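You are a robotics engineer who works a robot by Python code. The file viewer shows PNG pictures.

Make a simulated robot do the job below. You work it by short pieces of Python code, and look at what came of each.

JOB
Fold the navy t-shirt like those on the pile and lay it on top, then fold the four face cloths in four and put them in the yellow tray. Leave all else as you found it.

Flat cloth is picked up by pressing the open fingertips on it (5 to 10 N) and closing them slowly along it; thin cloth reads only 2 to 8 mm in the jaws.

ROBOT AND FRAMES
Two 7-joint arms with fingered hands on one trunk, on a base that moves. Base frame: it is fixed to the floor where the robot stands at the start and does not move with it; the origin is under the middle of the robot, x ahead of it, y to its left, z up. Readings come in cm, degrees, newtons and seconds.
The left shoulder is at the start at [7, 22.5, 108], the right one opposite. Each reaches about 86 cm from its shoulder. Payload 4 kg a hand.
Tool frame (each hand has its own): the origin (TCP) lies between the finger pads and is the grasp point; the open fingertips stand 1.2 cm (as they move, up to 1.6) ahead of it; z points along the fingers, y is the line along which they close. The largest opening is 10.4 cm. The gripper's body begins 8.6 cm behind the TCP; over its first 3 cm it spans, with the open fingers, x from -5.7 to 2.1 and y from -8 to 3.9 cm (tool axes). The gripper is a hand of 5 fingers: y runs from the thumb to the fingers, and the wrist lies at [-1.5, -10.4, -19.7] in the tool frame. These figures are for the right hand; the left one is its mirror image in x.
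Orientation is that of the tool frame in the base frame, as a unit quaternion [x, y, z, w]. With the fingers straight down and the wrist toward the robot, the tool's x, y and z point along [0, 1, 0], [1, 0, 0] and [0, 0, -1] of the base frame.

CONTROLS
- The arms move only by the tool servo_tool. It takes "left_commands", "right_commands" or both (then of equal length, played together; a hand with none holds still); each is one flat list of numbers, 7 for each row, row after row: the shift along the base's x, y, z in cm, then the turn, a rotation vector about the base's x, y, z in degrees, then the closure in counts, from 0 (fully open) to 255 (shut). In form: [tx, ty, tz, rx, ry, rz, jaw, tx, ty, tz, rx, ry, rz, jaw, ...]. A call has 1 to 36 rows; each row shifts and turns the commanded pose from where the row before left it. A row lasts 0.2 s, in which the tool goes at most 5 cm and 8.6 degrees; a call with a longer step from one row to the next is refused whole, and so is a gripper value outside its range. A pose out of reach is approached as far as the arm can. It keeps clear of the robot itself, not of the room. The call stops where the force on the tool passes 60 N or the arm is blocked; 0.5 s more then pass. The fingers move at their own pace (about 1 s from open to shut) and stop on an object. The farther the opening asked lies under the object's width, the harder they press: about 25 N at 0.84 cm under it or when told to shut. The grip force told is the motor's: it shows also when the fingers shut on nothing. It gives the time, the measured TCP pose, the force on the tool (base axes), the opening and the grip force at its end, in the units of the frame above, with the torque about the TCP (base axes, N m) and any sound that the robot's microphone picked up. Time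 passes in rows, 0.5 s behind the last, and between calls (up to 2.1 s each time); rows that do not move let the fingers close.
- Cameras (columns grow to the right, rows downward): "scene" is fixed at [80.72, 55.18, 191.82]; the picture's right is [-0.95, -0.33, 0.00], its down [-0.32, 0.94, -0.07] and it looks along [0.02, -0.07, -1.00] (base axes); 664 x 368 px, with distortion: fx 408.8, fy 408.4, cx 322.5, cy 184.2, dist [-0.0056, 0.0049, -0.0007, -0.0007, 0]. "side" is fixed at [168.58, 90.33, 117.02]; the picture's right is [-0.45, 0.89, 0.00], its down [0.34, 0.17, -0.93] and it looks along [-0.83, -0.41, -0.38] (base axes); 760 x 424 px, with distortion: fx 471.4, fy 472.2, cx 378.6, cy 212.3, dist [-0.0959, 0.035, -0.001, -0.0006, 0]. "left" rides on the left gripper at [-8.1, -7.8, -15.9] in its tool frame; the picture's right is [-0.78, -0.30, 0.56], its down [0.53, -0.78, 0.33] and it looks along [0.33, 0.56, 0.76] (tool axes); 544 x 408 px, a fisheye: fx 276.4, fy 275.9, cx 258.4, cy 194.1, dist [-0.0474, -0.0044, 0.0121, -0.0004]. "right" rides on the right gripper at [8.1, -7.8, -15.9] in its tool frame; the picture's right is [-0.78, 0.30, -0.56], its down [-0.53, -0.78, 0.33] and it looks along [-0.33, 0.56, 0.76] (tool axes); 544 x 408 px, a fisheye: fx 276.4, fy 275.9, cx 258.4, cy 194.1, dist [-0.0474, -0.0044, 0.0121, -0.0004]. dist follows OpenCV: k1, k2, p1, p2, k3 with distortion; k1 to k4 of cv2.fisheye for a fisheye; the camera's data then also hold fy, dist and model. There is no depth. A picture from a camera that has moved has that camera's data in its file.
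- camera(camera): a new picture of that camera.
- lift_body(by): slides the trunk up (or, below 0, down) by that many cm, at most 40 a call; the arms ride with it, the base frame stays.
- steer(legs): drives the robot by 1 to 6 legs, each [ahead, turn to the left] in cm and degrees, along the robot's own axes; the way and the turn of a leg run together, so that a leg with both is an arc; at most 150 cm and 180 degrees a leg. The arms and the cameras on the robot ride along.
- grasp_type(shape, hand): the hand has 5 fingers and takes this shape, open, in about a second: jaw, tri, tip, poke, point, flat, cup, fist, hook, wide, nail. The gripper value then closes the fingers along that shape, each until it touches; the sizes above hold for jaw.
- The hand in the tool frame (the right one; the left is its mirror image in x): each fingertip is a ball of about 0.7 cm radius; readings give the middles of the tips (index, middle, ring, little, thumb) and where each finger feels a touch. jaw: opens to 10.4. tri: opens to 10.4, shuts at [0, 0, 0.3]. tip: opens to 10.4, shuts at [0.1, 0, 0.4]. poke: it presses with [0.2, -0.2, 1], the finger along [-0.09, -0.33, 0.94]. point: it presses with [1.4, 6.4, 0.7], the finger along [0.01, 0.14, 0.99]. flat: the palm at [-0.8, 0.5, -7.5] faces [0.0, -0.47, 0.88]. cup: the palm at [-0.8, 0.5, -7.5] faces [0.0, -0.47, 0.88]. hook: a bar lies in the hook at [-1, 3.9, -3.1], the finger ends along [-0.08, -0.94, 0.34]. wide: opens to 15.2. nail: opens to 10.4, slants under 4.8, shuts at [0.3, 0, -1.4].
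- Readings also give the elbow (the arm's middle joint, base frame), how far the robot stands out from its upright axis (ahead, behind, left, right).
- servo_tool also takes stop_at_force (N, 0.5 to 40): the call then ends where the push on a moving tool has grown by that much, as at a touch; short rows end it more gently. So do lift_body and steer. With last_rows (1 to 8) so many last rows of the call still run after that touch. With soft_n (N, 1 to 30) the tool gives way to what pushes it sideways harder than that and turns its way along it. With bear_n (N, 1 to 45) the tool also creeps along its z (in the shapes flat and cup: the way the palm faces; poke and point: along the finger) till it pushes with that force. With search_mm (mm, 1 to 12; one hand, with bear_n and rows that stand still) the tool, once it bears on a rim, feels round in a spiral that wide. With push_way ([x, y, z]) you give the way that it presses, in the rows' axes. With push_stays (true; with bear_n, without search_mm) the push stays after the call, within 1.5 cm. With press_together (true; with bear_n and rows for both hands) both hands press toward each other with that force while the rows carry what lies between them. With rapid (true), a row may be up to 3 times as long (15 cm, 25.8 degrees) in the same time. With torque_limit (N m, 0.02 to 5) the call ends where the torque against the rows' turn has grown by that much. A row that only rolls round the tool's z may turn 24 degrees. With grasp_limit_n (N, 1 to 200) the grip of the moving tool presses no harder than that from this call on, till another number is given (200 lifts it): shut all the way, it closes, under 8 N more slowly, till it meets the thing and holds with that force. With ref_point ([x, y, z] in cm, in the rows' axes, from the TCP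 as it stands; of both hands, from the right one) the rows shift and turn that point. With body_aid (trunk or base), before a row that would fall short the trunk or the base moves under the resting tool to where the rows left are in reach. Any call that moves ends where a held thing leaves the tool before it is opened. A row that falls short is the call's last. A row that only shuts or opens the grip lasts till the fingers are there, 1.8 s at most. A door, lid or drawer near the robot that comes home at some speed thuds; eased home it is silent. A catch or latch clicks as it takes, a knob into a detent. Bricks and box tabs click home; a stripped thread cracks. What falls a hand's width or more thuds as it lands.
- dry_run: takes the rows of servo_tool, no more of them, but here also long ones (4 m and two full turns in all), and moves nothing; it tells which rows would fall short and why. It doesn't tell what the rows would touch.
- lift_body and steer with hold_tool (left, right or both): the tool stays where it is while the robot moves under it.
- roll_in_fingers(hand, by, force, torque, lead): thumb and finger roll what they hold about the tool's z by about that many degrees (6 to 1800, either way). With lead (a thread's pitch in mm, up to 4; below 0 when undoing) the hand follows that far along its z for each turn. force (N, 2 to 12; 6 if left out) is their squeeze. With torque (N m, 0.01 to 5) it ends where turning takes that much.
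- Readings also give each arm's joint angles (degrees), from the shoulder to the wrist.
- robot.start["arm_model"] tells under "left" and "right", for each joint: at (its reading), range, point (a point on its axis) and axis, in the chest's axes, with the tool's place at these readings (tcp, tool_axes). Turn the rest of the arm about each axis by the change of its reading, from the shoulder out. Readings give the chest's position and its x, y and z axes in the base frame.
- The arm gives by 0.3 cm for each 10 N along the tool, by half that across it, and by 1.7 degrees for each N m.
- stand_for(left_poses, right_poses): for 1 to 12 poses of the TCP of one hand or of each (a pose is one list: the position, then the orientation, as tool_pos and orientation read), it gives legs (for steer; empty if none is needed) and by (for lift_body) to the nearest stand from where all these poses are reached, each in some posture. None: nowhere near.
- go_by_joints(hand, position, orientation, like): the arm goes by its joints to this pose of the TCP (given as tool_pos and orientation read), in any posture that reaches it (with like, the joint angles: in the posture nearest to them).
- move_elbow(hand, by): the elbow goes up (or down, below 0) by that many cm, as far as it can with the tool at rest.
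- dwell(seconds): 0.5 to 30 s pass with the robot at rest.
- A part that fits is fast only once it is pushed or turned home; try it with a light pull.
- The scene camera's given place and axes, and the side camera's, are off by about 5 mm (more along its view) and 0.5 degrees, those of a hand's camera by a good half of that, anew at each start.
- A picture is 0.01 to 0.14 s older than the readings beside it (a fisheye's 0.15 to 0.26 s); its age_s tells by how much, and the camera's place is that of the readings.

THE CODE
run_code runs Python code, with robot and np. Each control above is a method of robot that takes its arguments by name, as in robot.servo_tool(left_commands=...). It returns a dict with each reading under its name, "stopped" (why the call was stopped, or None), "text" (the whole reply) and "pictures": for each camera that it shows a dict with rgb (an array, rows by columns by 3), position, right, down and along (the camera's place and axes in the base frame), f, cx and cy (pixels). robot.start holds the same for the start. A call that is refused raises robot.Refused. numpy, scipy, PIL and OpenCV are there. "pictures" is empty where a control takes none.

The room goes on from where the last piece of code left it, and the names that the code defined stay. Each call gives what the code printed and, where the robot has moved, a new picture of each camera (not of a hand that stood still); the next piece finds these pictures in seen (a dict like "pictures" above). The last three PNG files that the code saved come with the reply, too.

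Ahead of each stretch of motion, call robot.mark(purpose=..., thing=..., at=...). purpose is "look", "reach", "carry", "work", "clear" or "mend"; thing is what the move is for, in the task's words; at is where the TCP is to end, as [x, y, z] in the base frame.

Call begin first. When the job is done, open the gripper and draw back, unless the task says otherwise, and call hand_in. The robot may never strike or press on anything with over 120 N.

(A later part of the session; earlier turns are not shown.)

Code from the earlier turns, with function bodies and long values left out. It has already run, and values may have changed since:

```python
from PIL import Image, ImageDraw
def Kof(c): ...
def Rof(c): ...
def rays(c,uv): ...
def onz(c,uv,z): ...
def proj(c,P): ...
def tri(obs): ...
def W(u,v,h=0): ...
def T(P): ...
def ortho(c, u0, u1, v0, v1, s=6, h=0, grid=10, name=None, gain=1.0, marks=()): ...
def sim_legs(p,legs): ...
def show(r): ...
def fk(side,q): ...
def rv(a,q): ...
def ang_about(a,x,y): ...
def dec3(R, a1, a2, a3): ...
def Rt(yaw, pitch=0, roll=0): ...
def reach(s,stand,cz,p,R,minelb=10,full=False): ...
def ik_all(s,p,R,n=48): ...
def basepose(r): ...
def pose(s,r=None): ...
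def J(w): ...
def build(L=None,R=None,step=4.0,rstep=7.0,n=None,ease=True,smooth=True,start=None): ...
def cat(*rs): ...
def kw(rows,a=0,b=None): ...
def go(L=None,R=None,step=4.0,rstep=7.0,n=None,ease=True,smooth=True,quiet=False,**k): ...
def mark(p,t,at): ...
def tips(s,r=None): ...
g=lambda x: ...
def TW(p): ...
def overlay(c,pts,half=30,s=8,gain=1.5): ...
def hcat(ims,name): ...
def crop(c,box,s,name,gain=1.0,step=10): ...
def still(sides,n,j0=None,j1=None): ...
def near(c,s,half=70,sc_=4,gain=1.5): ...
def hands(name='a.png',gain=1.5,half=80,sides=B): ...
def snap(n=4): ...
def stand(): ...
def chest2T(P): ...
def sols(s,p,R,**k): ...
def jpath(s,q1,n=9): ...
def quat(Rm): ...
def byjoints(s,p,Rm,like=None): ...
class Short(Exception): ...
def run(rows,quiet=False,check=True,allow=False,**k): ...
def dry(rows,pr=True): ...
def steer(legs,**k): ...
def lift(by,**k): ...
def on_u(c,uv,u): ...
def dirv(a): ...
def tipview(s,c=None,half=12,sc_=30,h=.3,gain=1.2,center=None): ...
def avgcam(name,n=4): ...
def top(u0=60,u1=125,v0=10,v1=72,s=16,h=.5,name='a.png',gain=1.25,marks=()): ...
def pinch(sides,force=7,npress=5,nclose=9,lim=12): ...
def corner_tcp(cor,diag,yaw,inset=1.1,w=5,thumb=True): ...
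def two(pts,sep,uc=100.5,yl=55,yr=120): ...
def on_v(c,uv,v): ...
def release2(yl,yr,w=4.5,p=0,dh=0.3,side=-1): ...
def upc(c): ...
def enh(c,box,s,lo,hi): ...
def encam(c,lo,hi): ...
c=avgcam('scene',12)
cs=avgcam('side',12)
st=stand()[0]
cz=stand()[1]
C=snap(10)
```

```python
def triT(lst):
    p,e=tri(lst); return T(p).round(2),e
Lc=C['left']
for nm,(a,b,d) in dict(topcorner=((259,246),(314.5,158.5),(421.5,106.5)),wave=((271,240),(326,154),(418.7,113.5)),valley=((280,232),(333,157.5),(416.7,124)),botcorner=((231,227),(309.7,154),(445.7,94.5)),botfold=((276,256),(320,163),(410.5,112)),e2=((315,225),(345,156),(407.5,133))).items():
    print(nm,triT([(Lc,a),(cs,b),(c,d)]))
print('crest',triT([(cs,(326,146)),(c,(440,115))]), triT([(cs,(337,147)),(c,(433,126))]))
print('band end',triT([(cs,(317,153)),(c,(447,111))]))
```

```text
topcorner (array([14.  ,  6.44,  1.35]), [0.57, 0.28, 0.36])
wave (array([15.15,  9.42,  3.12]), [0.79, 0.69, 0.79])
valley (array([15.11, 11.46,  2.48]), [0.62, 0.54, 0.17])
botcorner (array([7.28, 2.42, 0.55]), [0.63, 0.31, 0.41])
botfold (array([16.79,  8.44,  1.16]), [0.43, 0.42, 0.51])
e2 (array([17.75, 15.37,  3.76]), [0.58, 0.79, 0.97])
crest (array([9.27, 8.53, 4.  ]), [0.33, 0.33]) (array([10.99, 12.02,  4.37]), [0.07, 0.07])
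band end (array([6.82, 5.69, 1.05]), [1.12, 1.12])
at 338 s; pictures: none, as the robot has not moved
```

```python
mark('reach','green face cloth: top corner',(12.9,9.1,3))
r=go(L=[((16,10.3,10),Rt(170,4),J(4.8)),((13.1,9.1,6.2),Rt(168,3),J(4.8))],step=3)
cl2=avgcam('left',6)
im=crop(cl2,(200,150,380,330),5,None,gain=1.5)
D=ImageDraw.Draw(im)
for t in tips('left'):
    for dh,col in ((0,'cyan'),(-3.3,'magenta')):
        x,y=proj(cl2,W(*(t+[0,0,dh]))[None])[0]; X,Y=(x-200+.5)*5,(y-150+.5)*5; D.ellipse([X-5,Y-5,X+5,Y+5],outline=col)
im.save('a.png')
cs2=avgcam('side',6); crop(cs2,(290,110,390,182),10,'b.png',gain=1.7,step=5)
```

```text
t 339.7 stopped None base [100.7   -6.72  89.85] chest z 116.28
  left uvh [13.06  9.01  6.16] F [2.6, -0.1, -2.3] w 4.8 gf 0.2 q [100.1, 117.4, -112.7, 67.0, 64.1, -42.6, 43.3] elb [ 48.03 -12.77  33.1 ]
  right uvh [100.5   41.71  17.99] F [2.2, 0.3, -0.9] w 0.96 gf 12.3 q [82.9, 28.3, -77.7, 93.7, 106.7, -69.6, -38.2] elb [137.24  29.95  32.9 ]
at 340 s; pictures: scene, left, side, a.png, b.png
```

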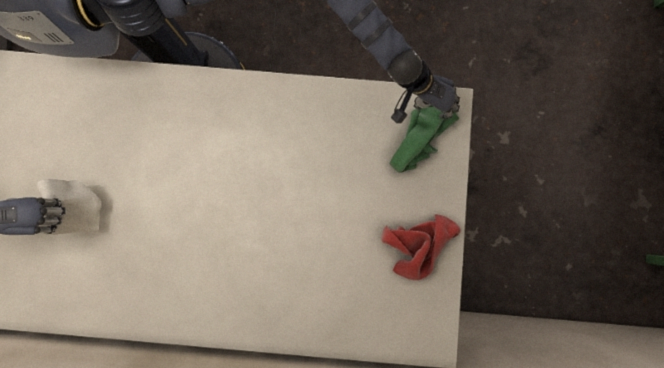

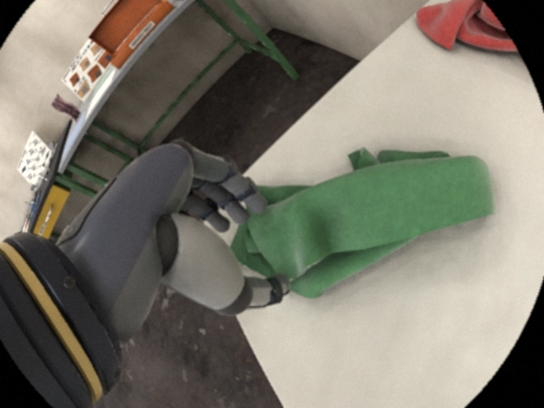

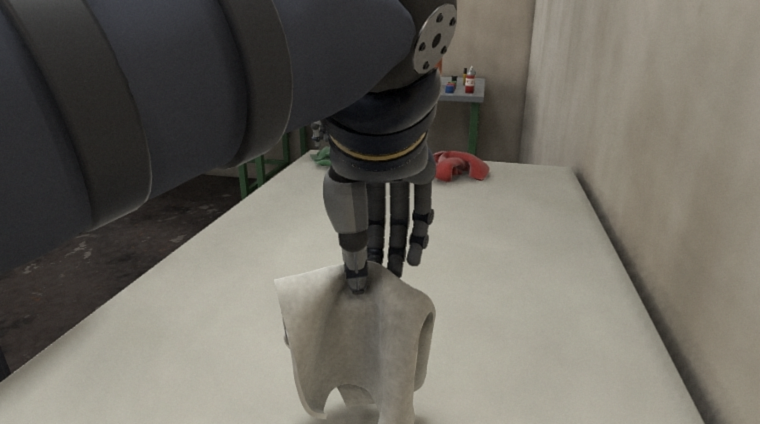

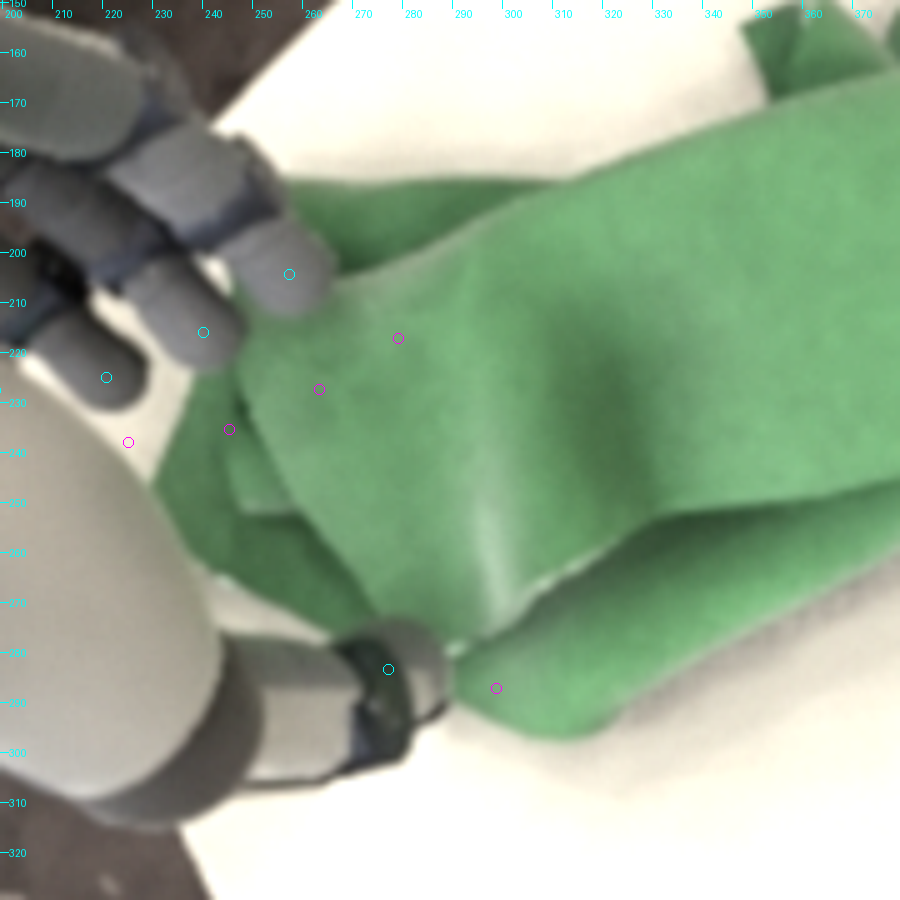

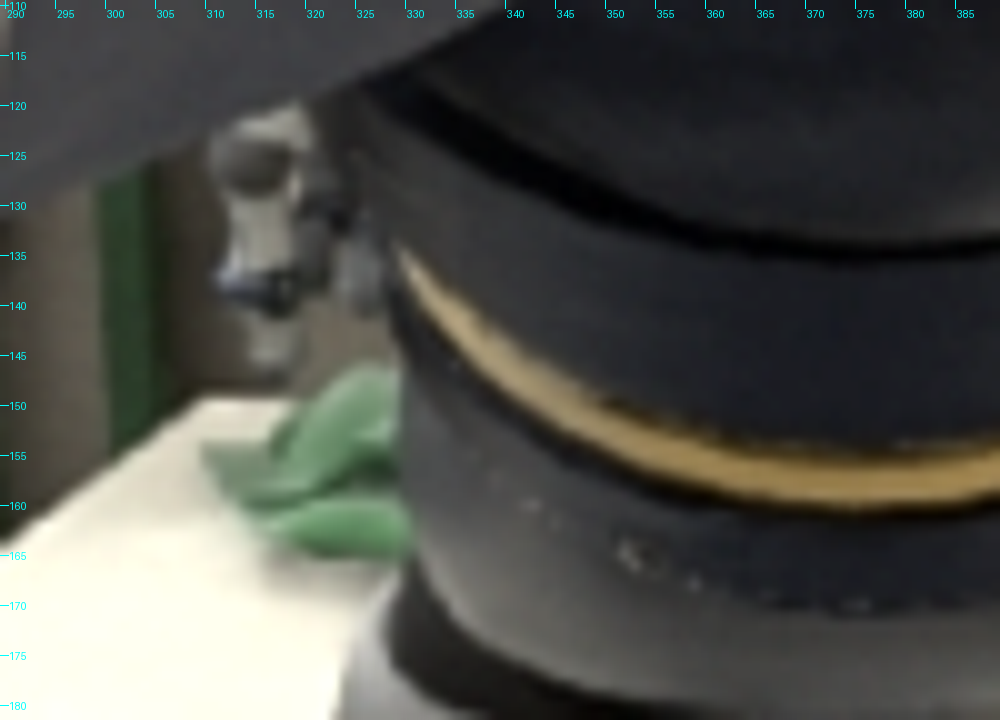

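```python
print(triT([(Lc,(271,240)),(cl2,(299,275))]),triT([(Lc,(276,256)),(cl2,(313,297))]),triT([(Lc,(290,229)),(cl2,(331,253))]))
r=go(L=[((13.1,9.1,2.9),Rt(168,3),J(4.8))],n=4,ease=False)
r=run(cat(still(['left'],8,None,255),still(['left'],1,255,255)),grasp_limit_n=12)
mark('carry','green face cloth: lift by its corner',(17,12,14))
r=go(L=[((13.6,9.6,6),Rt(168,3),255),((18,13,15),Rt(165,3),255)],step=2.5)
cl3=avgcam('left',4); crop(cl3,(180,110,480,370),3,'a.png',gain=1.5)
top(0,45,-3,40,20,1,'top.png',gain=1.5)
```

```text
(array([14.67,  8.57,  0.97]), [0.16, 0.16]) (array([16.94,  8.32,  0.57]), [0.04, 0.04]) (array([15.03, 11.78,  1.02]), [0.07, 0.07])
t 340.8 stopped None base [100.69  -6.72  89.85] chest z 116.28
  left uvh [13.12  9.17  2.89] F [2.9, 1.0, -0.4] w 4.8 gf 0.1 q [102.3, 115.9, -120.6, 65.1, 62.8, -37.3, 47.4] elb [ 47.72 -11.97  32.5 ]
  right uvh [100.49  41.71  17.99] F [2.0, 0.7, -1.2] w 0.96 gf 12.4 q [82.9, 28.2, -77.7, 93.7, 106.7, -69.6, -38.2] elb [137.24  29.95  32.9 ]
t 343.3 stopped None base [100.7   -6.73  89.85] chest z 116.28
  left uvh [13.14  9.14  2.9 ] F [3.8, 1.5, -0.6] w 1.22 gf 11.8 q [102.3, 115.9, -120.6, 65.1, 62.8, -37.4, 47.4] elb [ 47.82 -12.    32.5 ]
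  right uvh [100.5   41.7   17.99] F [2.6, 0.4, -0.5] w 0.96 gf 11.8 q [82.9, 28.2, -77.7, 93.7, 106.7, -69.6, -38.2] elb [137.24  29.95  32.9 ]
t 345.2 stopped None base [100.69  -6.72  89.85] chest z 116.35
  left uvh [17.94 13.   14.99] F [3.4, 0.0, -0.7] w 0.67 gf 11.9 q [94.6, 121.3, -94.8, 83.7, 60.6, -58.3, 45.6] elb [ 48.93 -14.96  34.9 ]
  right uvh [100.48  41.71  17.99] F [1.2, 1.8, -1.1] w 0.96 gf 12.3 q [82.8, 28.2, -77.7, 93.7, 106.7, -69.5, -38.2] elb [137.24  29.95  32.9 ]
at 345 s; pictures: scene, left, side, a.png, top.png
```

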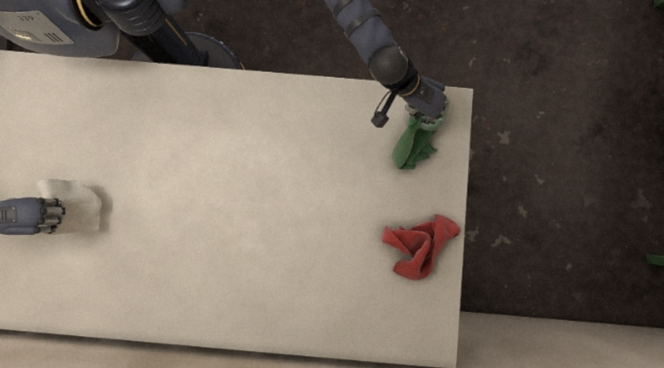

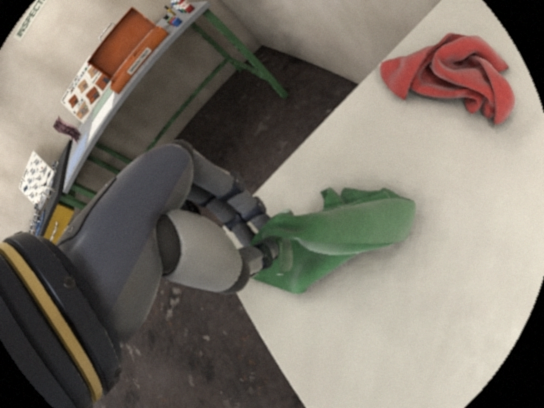

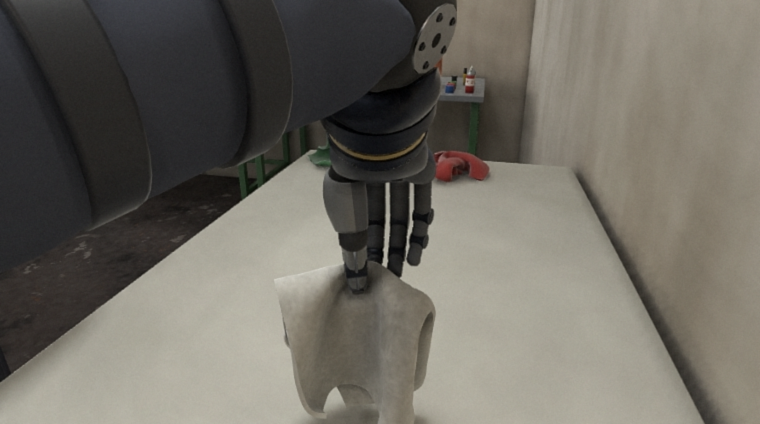

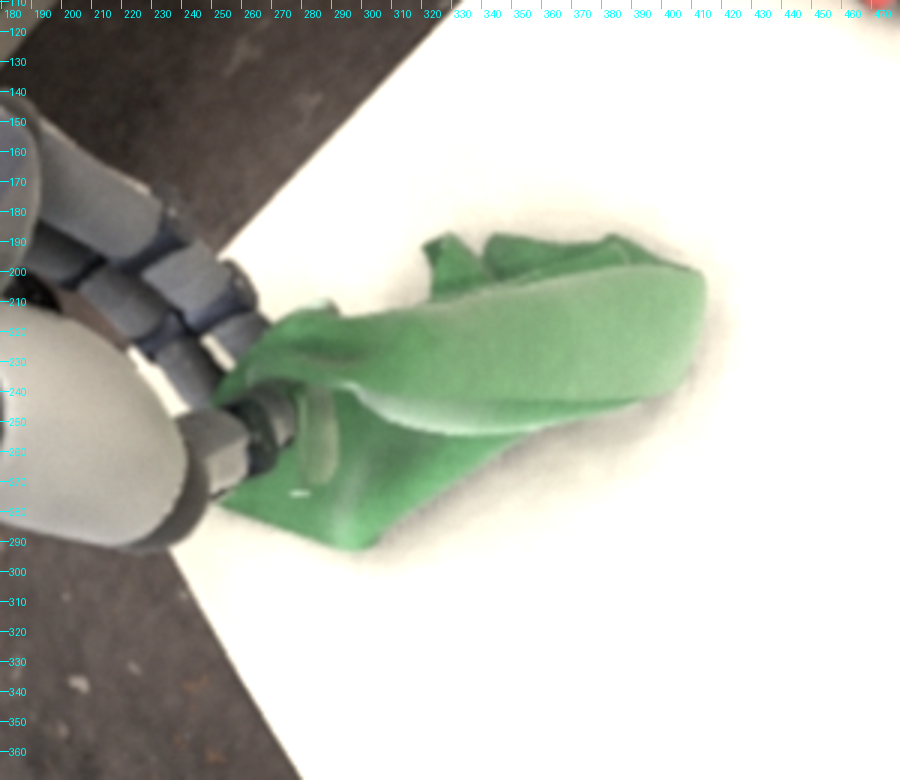

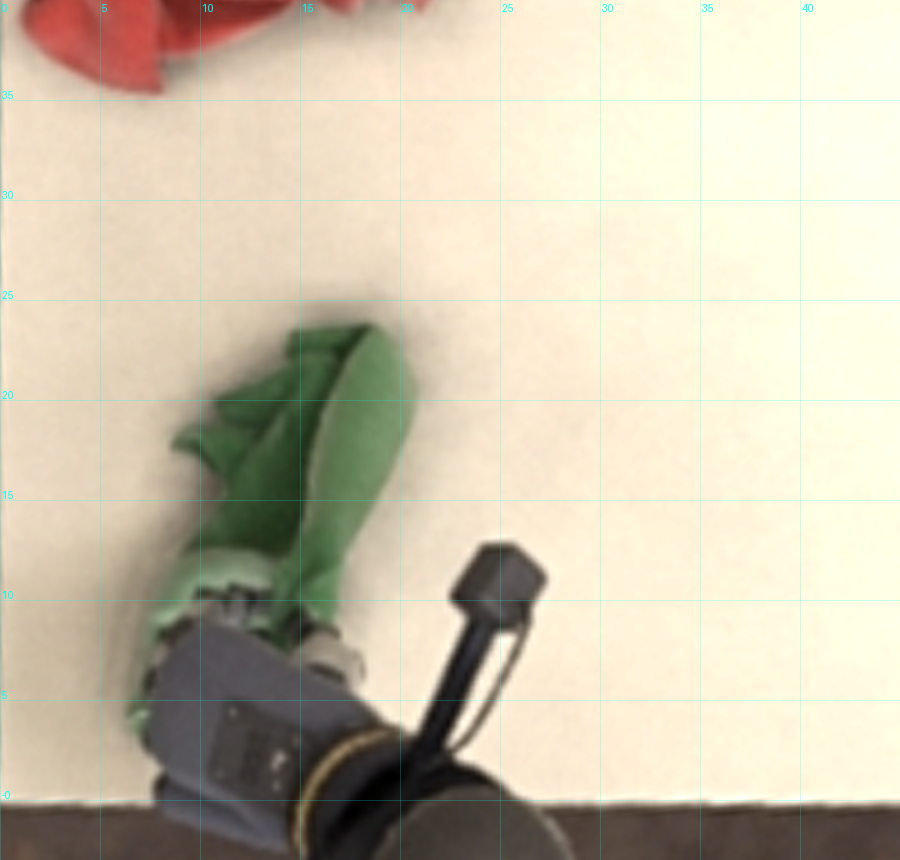

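```python
mark('carry','green face cloth: lift so it hangs open',(48,42,41))
Lp=[((24,19,28),Rt(160,3),255),((35,31,39),Rt(148,5),255),((48,42,41),Rt(130,5),255)]
print([reach('left',st,cz,p,R) for p,R,j in Lp])
r=go(L=Lp,step=3.6)
C=snap(4)
crop(C['left'],(160,110,460,370),3,'a.png',gain=1.4)
crop(C['scene'],(200,100,400,280),5,'b.png',gain=1.4)
crop(C['side'],(330,0,560,240),4,'c.png',gain=1.4)
```

```text
[48, 31, 32]
t 349.3 stopped None base [100.68  -6.73  89.85] chest z 116.22
  left uvh [48.03 41.98 40.98] F [1.6, -0.4, -0.7] w 0.72 gf 12.0 q [92.4, 73.6, -47.6, 96.1, 56.6, -108.9, 43.6] elb [47.04 11.   37.9 ]
  right uvh [100.49  41.7   17.99] F [2.7, 1.8, -0.1] w 0.96 gf 12.0 q [83.0, 28.2, -77.6, 93.7, 106.8, -69.6, -38.1] elb [137.24  29.95  32.9 ]
at 354 s; pictures: scene, left, side, a.png, b.png, c.png
```

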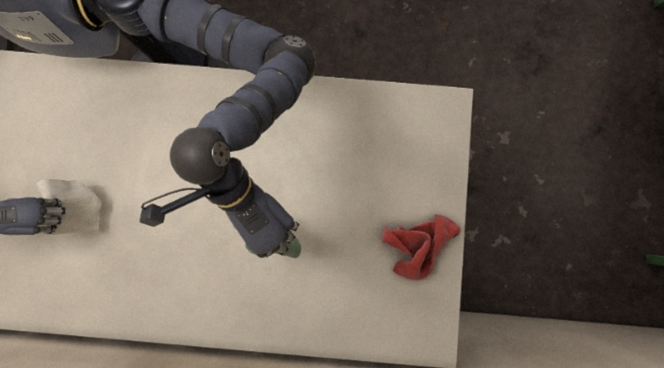

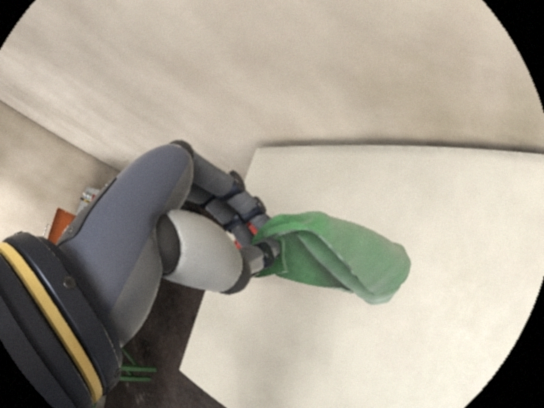

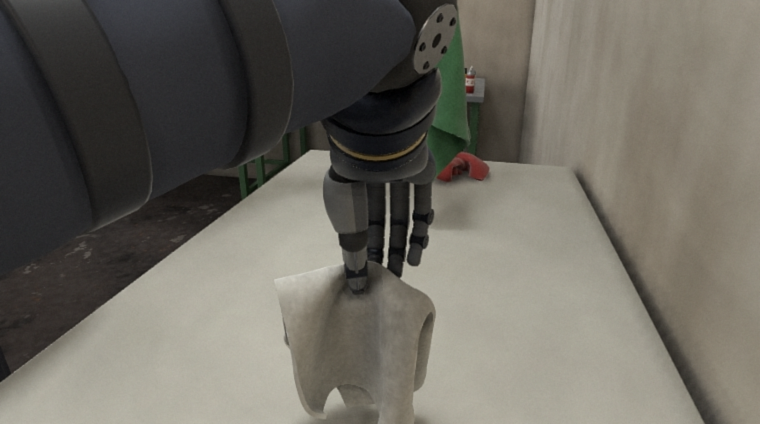

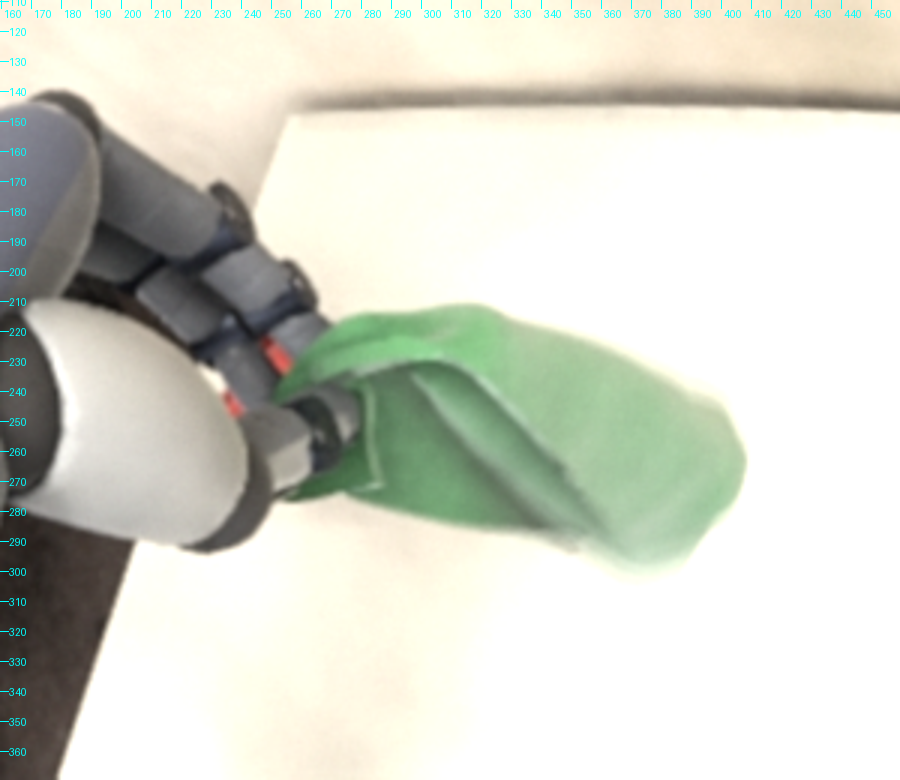

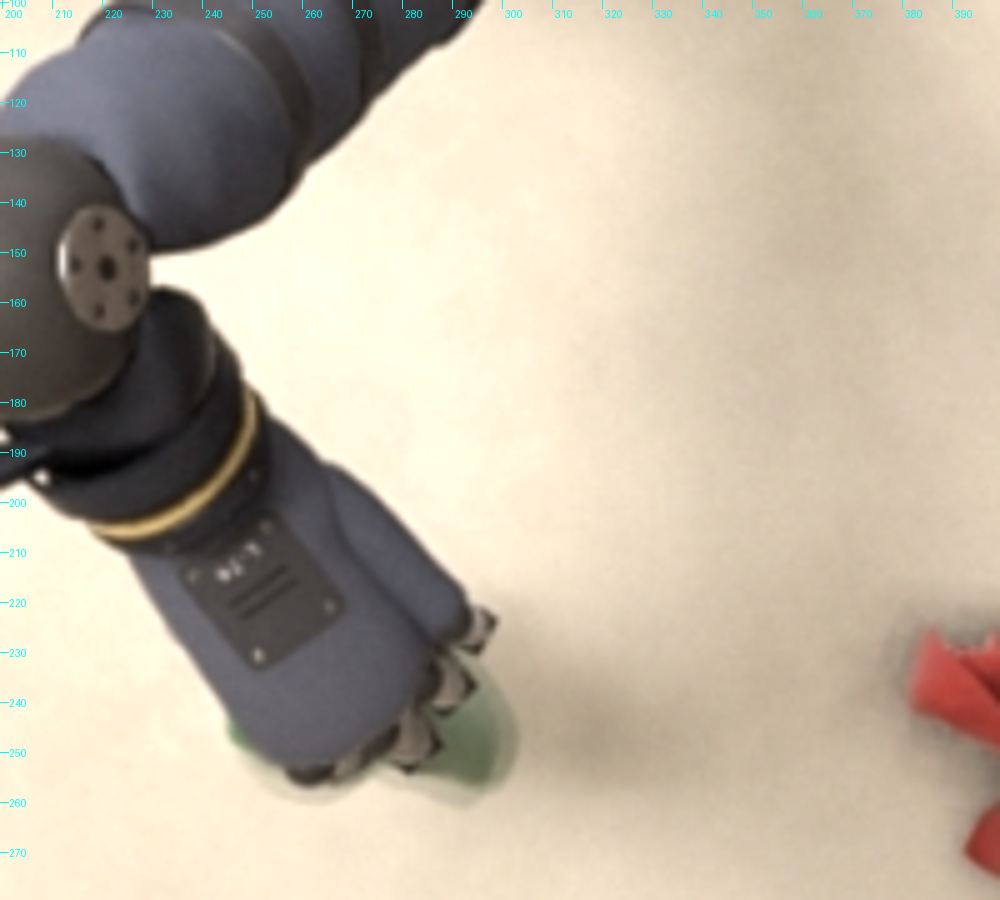

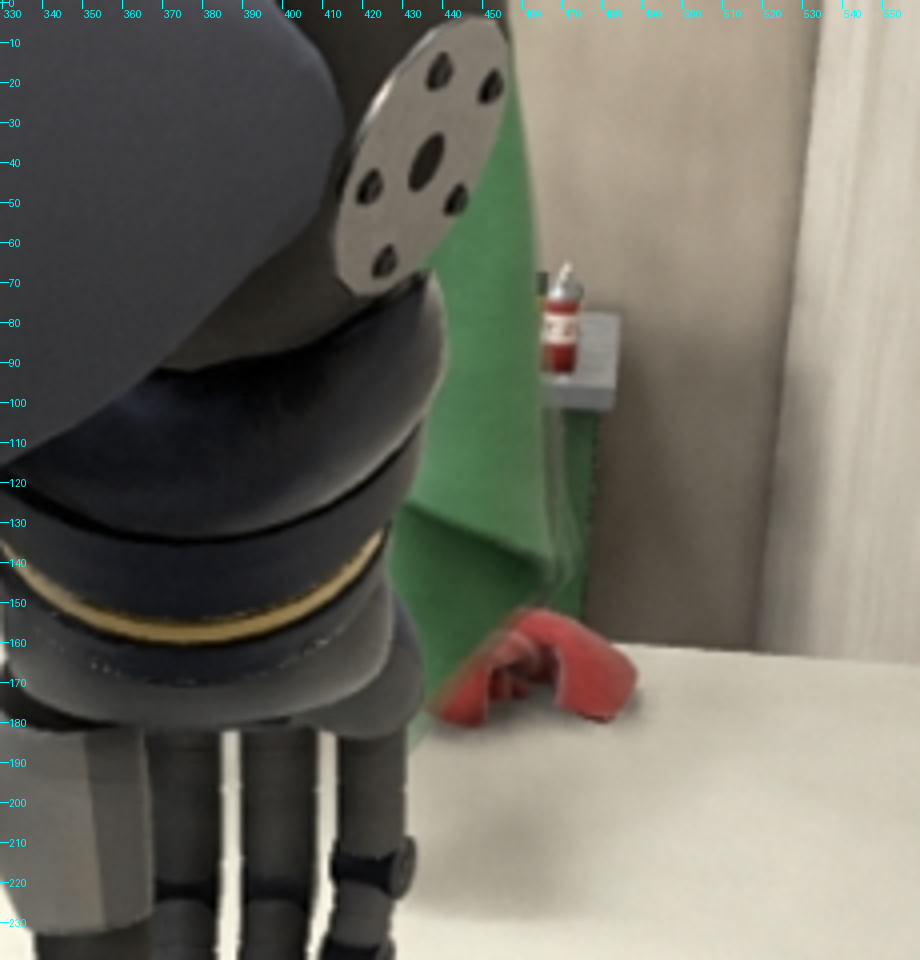

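```python
mark('carry','green face cloth: to the work area',(71,31,39))
Lp=[((58,40,41),Rt(92,5),255),((68,33,40),Rt(58,5),255),((71,31,39),Rt(47,5),255)]
Rp=[((103,44,22),Rt(150,0),255),((109,50,27),Rt(105,0),255),((112,53,28),Rt(88,0),255)]
print([reach('left',st,cz,p,R) for p,R,j in Lp],[reach('left',st,cz,p,Rt(45,pt)) for p,pt in [((74,34,32),5),((83,42,20),0),((91,50,9),-5),((96,55,2.5),-10)]])
r=go(L=Lp,R=Rp,step=3.2,rstep=7)
robot.dwell(seconds=1.0) if False else None
C=snap(2)
crop(C['left'],(160,110,460,370),3,'a.png',gain=1.4)
crop(C['right'],(0,0,400,408),2,'b.png',gain=1.2)
crop(C['side'],(200,0,700,424),2,'c.png',gain=1.3)
```

```text
[39, 27, 24] [19, 24, 47, 46]
t 358.2 stopped None base [100.7   -6.71  89.85] chest z 116.07
  left uvh [71.05 31.01 38.96] F [-1.0, -1.7, 0.0] w 0.72 gf 11.9 q [84.2, 81.9, -36.9, 119.7, 114.4, -88.4, 3.7] elb [45.76  6.37 37.  ]
  right uvh [112.06  52.97  27.97] F [-0.5, -1.5, 1.5] w 0.89 gf 11.9 q [103.0, 34.0, -86.6, 98.0, 68.5, -83.9, 66.3] elb [140.12  27.88  42.5 ]
at 360 s; pictures: scene, right, left, side, a.png, b.png, c.png
```

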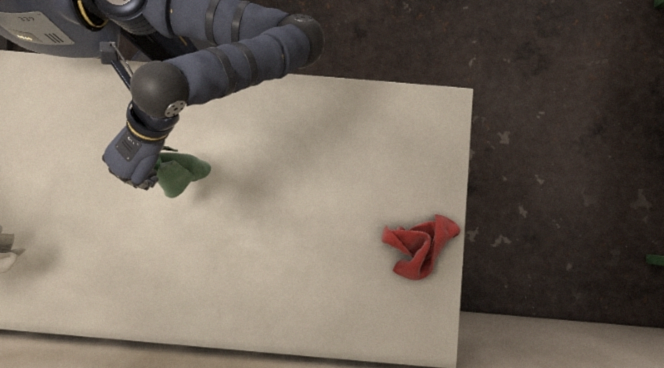

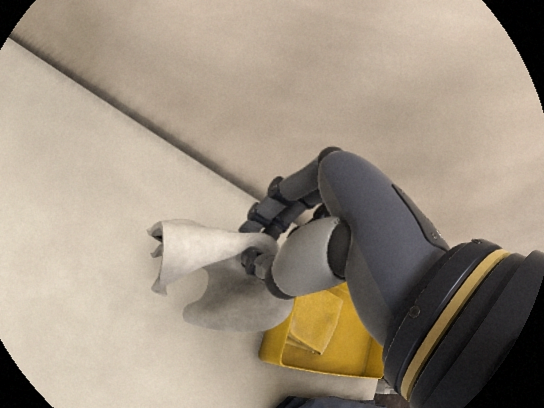

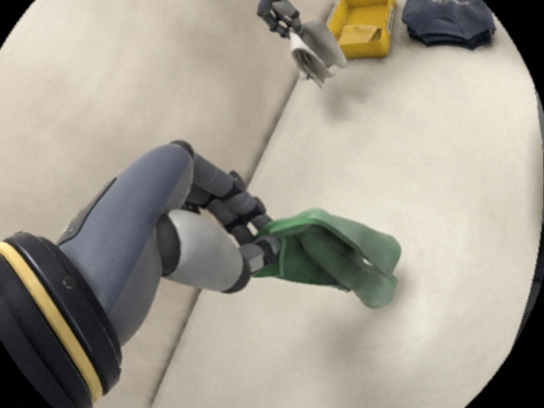

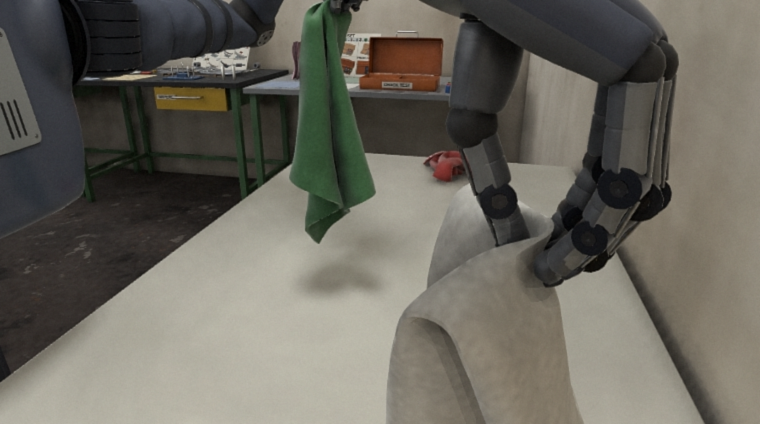

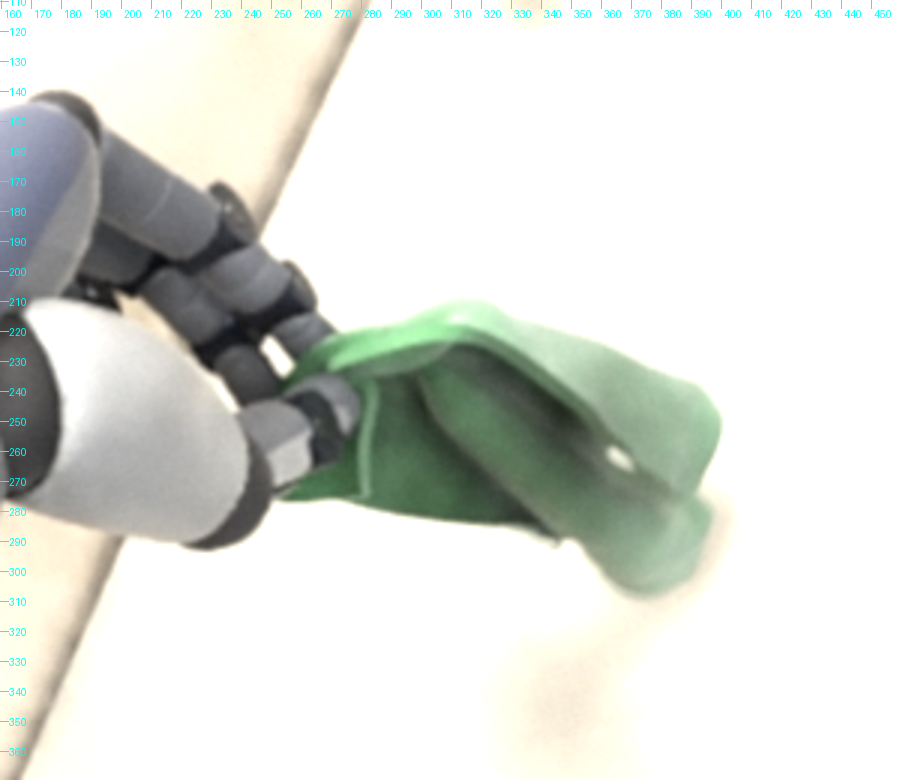

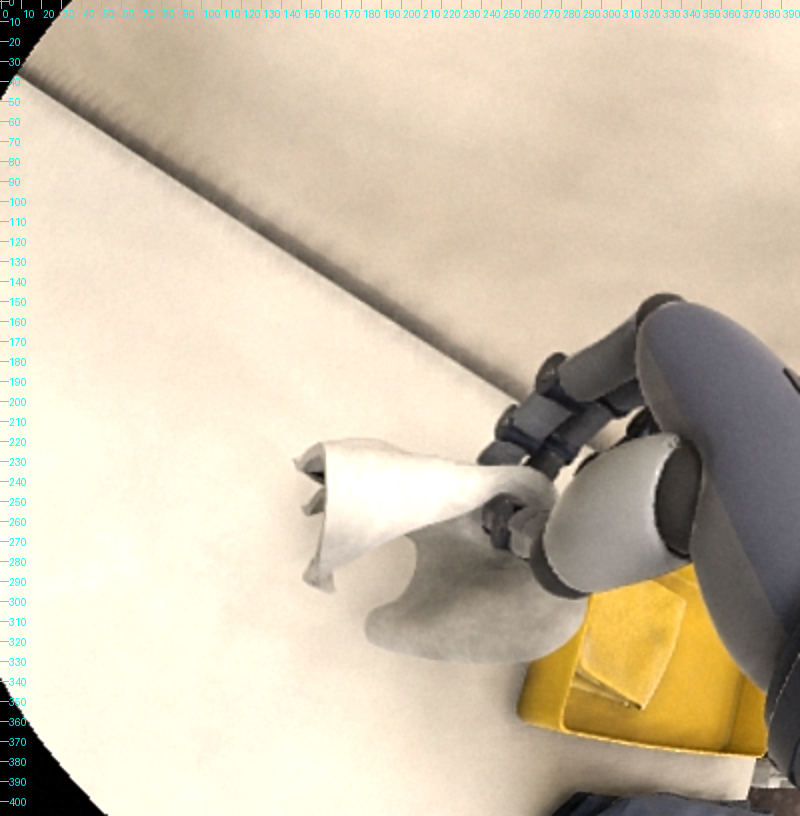

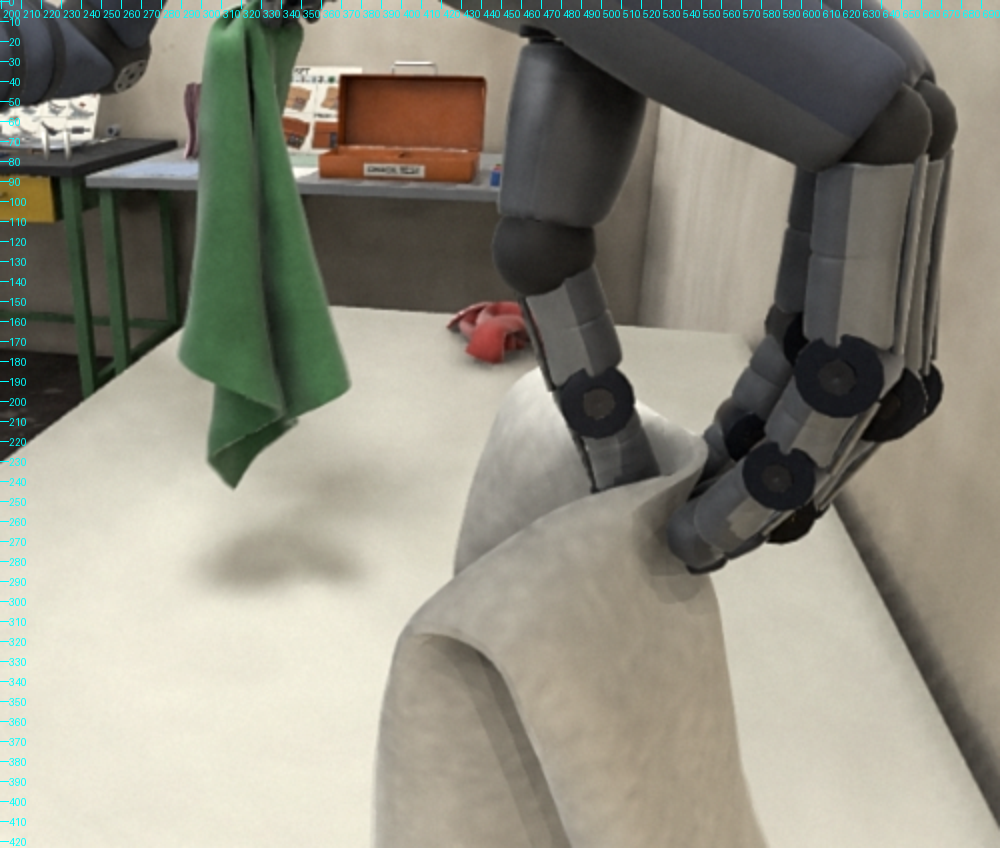

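```python
print(triT([(C['side'],(316,243)),(C['scene'],(209,173))]))
mark('carry','green face cloth: lay it out on the table',(96,55,3))
Lp=[((71.5,31.5,34),Rt(46,4),255),((74.5,34.2,29.5),Rt(45,2),255),((82,41.5,20),Rt(45,0),255),((90,49,10),Rt(45,-4),255),((95,54,4.5),Rt(45,-8),255)]
r=go(L=Lp,step=3.0)
C=snap(3)
crop(C['left'],(160,110,544,408),2,'a.png',gain=1.4)
top(55,115,15,70,16,1,'top.png',gain=1.3)
crop(C['side'],(250,150,560,424),3,'c.png',gain=1.3)
```

```text
(array([69.52, 28.11,  4.54]), [1.54, 1.54])
t 365.1 stopped None base [100.73  -6.72  89.85] chest z 116.09
  left uvh [94.97 53.96  4.54] F [-0.9, -1.6, -1.2] w 0.7 gf 11.7 q [66.2, 25.7, -71.3, 80.6, 64.5, -64.9, 6.1] elb [65.71 28.55 24.2 ]
  right uvh [112.06  52.98  27.99] F [1.3, -1.3, -1.5] w 0.89 gf 12.1 q [103.0, 34.0, -86.6, 97.9, 68.5, -83.9, 66.2] elb [140.12  27.88  42.5 ]
at 365 s; pictures: scene, left, side, a.png, top.png, c.png
```

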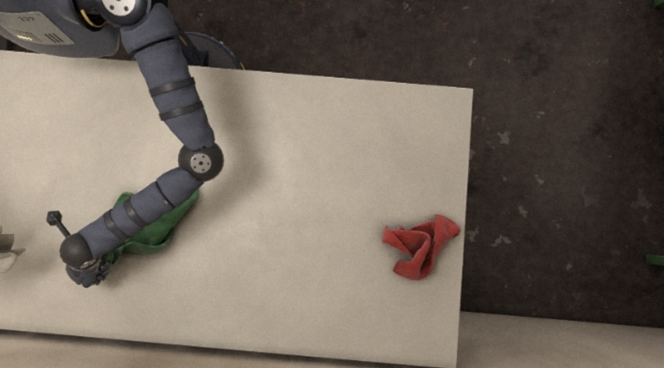

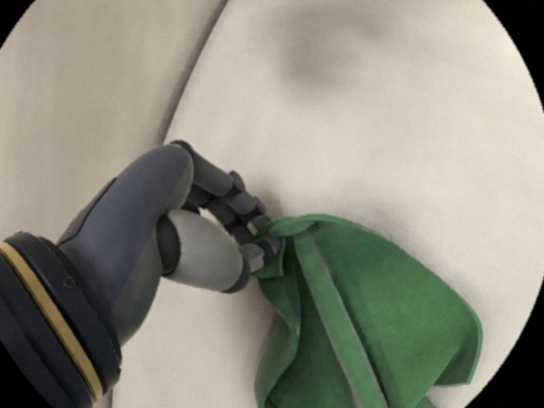

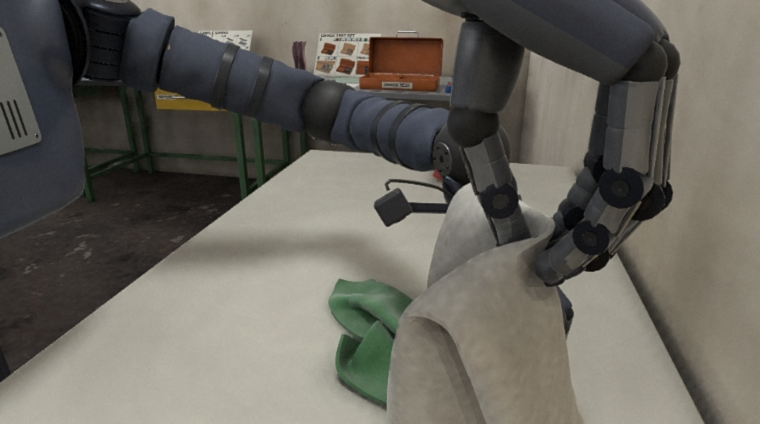

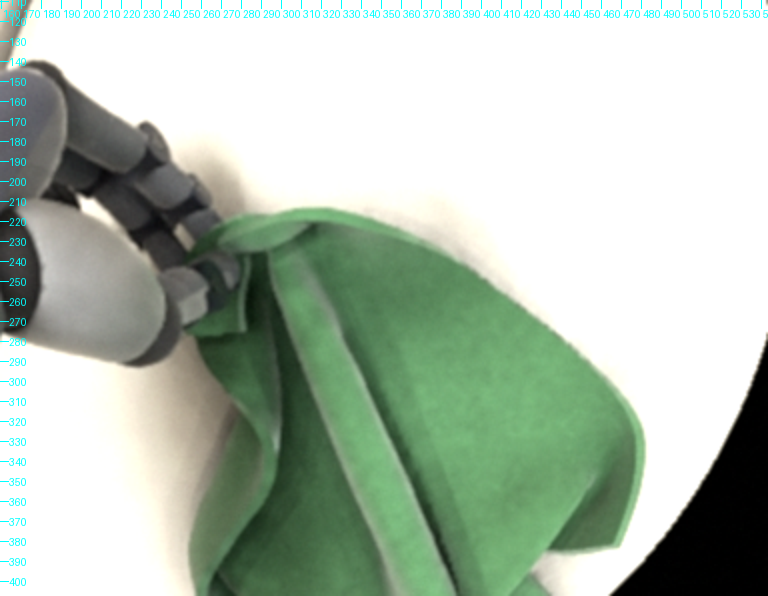

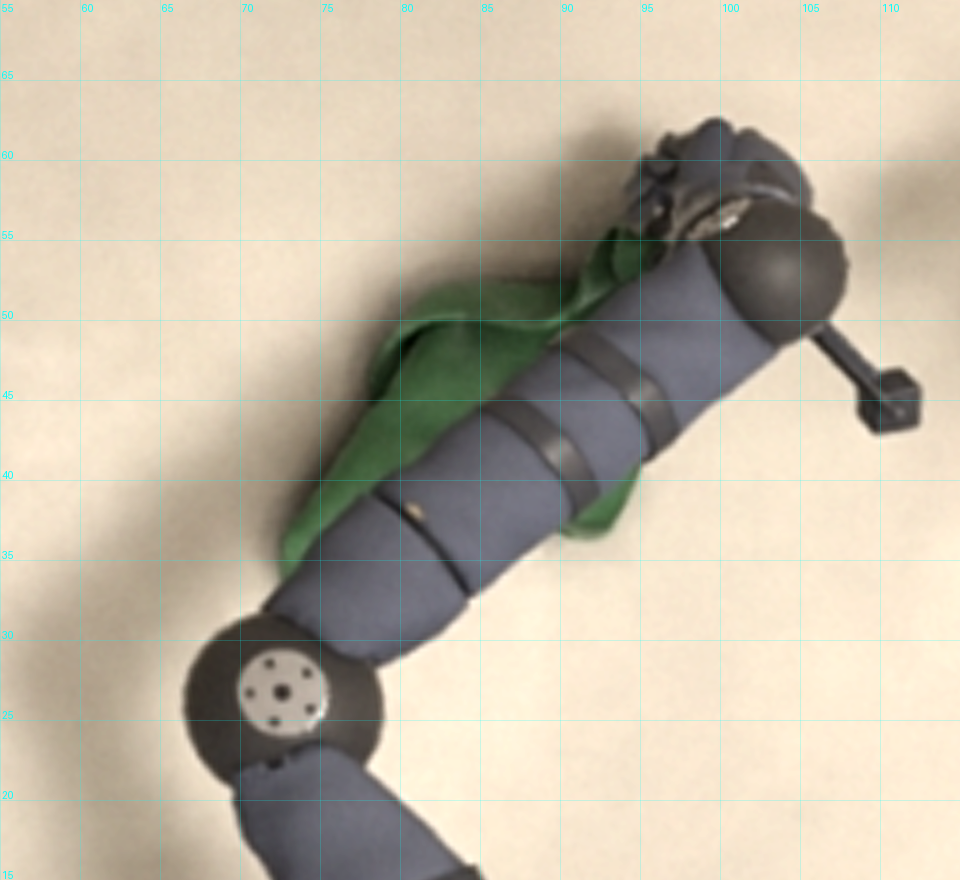

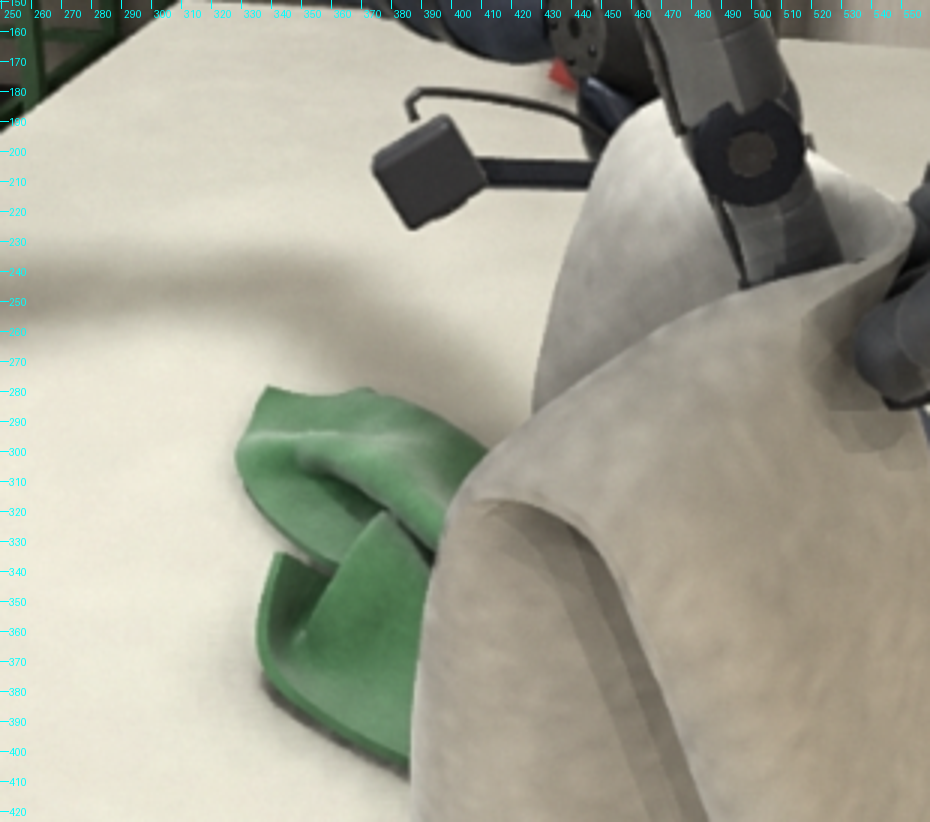

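```python
mark('clear','green face cloth',(97,56,8))
go(L=[((96.5,55.5,2.6),Rt(45,-8),255)],n=2,ease=False,quiet=True)
go(L=[((96.7,55.7,2.8),Rt(45,-5),J(5.5))],n=4,ease=False,quiet=True)
mark('mend','white face cloth: tucked corner',(95,55,21))
Lp=[((96.3,55.5,8),Rt(50,-2,-5),J(6)),((94,55.5,16),Rt(72,0,-32),J(6)),((95,55.5,20.5),Rt(86,0,-52),J(6))]
r=go(L=Lp,step=3.2,rstep=7)
C=snap(6)
enh(C['left'],(180,60,400,300),4,50,230).save('a.png')
enh(C['right'],(60,150,300,350),4,50,230).save('b.png')
top(55,125,15,70,14,1,'top.png',gain=1.3)
```

```text
t 370.9 stopped None base [100.71  -6.71  89.85] chest z 116.17
  left uvh [94.97 55.57 20.52] F [0.4, 0.8, 0.0] w 5.95 gf 0.0 q [56.1, 38.5, -48.9, 95.3, 72.3, -48.8, 56.4] elb [58.93 23.36 22.2 ]
  right uvh [112.04  52.98  27.98] F [0.5, -1.5, -0.1] w 0.89 gf 12.3 q [102.9, 34.0, -86.7, 98.0, 68.5, -83.8, 66.3] elb [140.12  27.88  42.6 ]
at 371 s; pictures: scene, left, side, a.png, b.png, top.png
```

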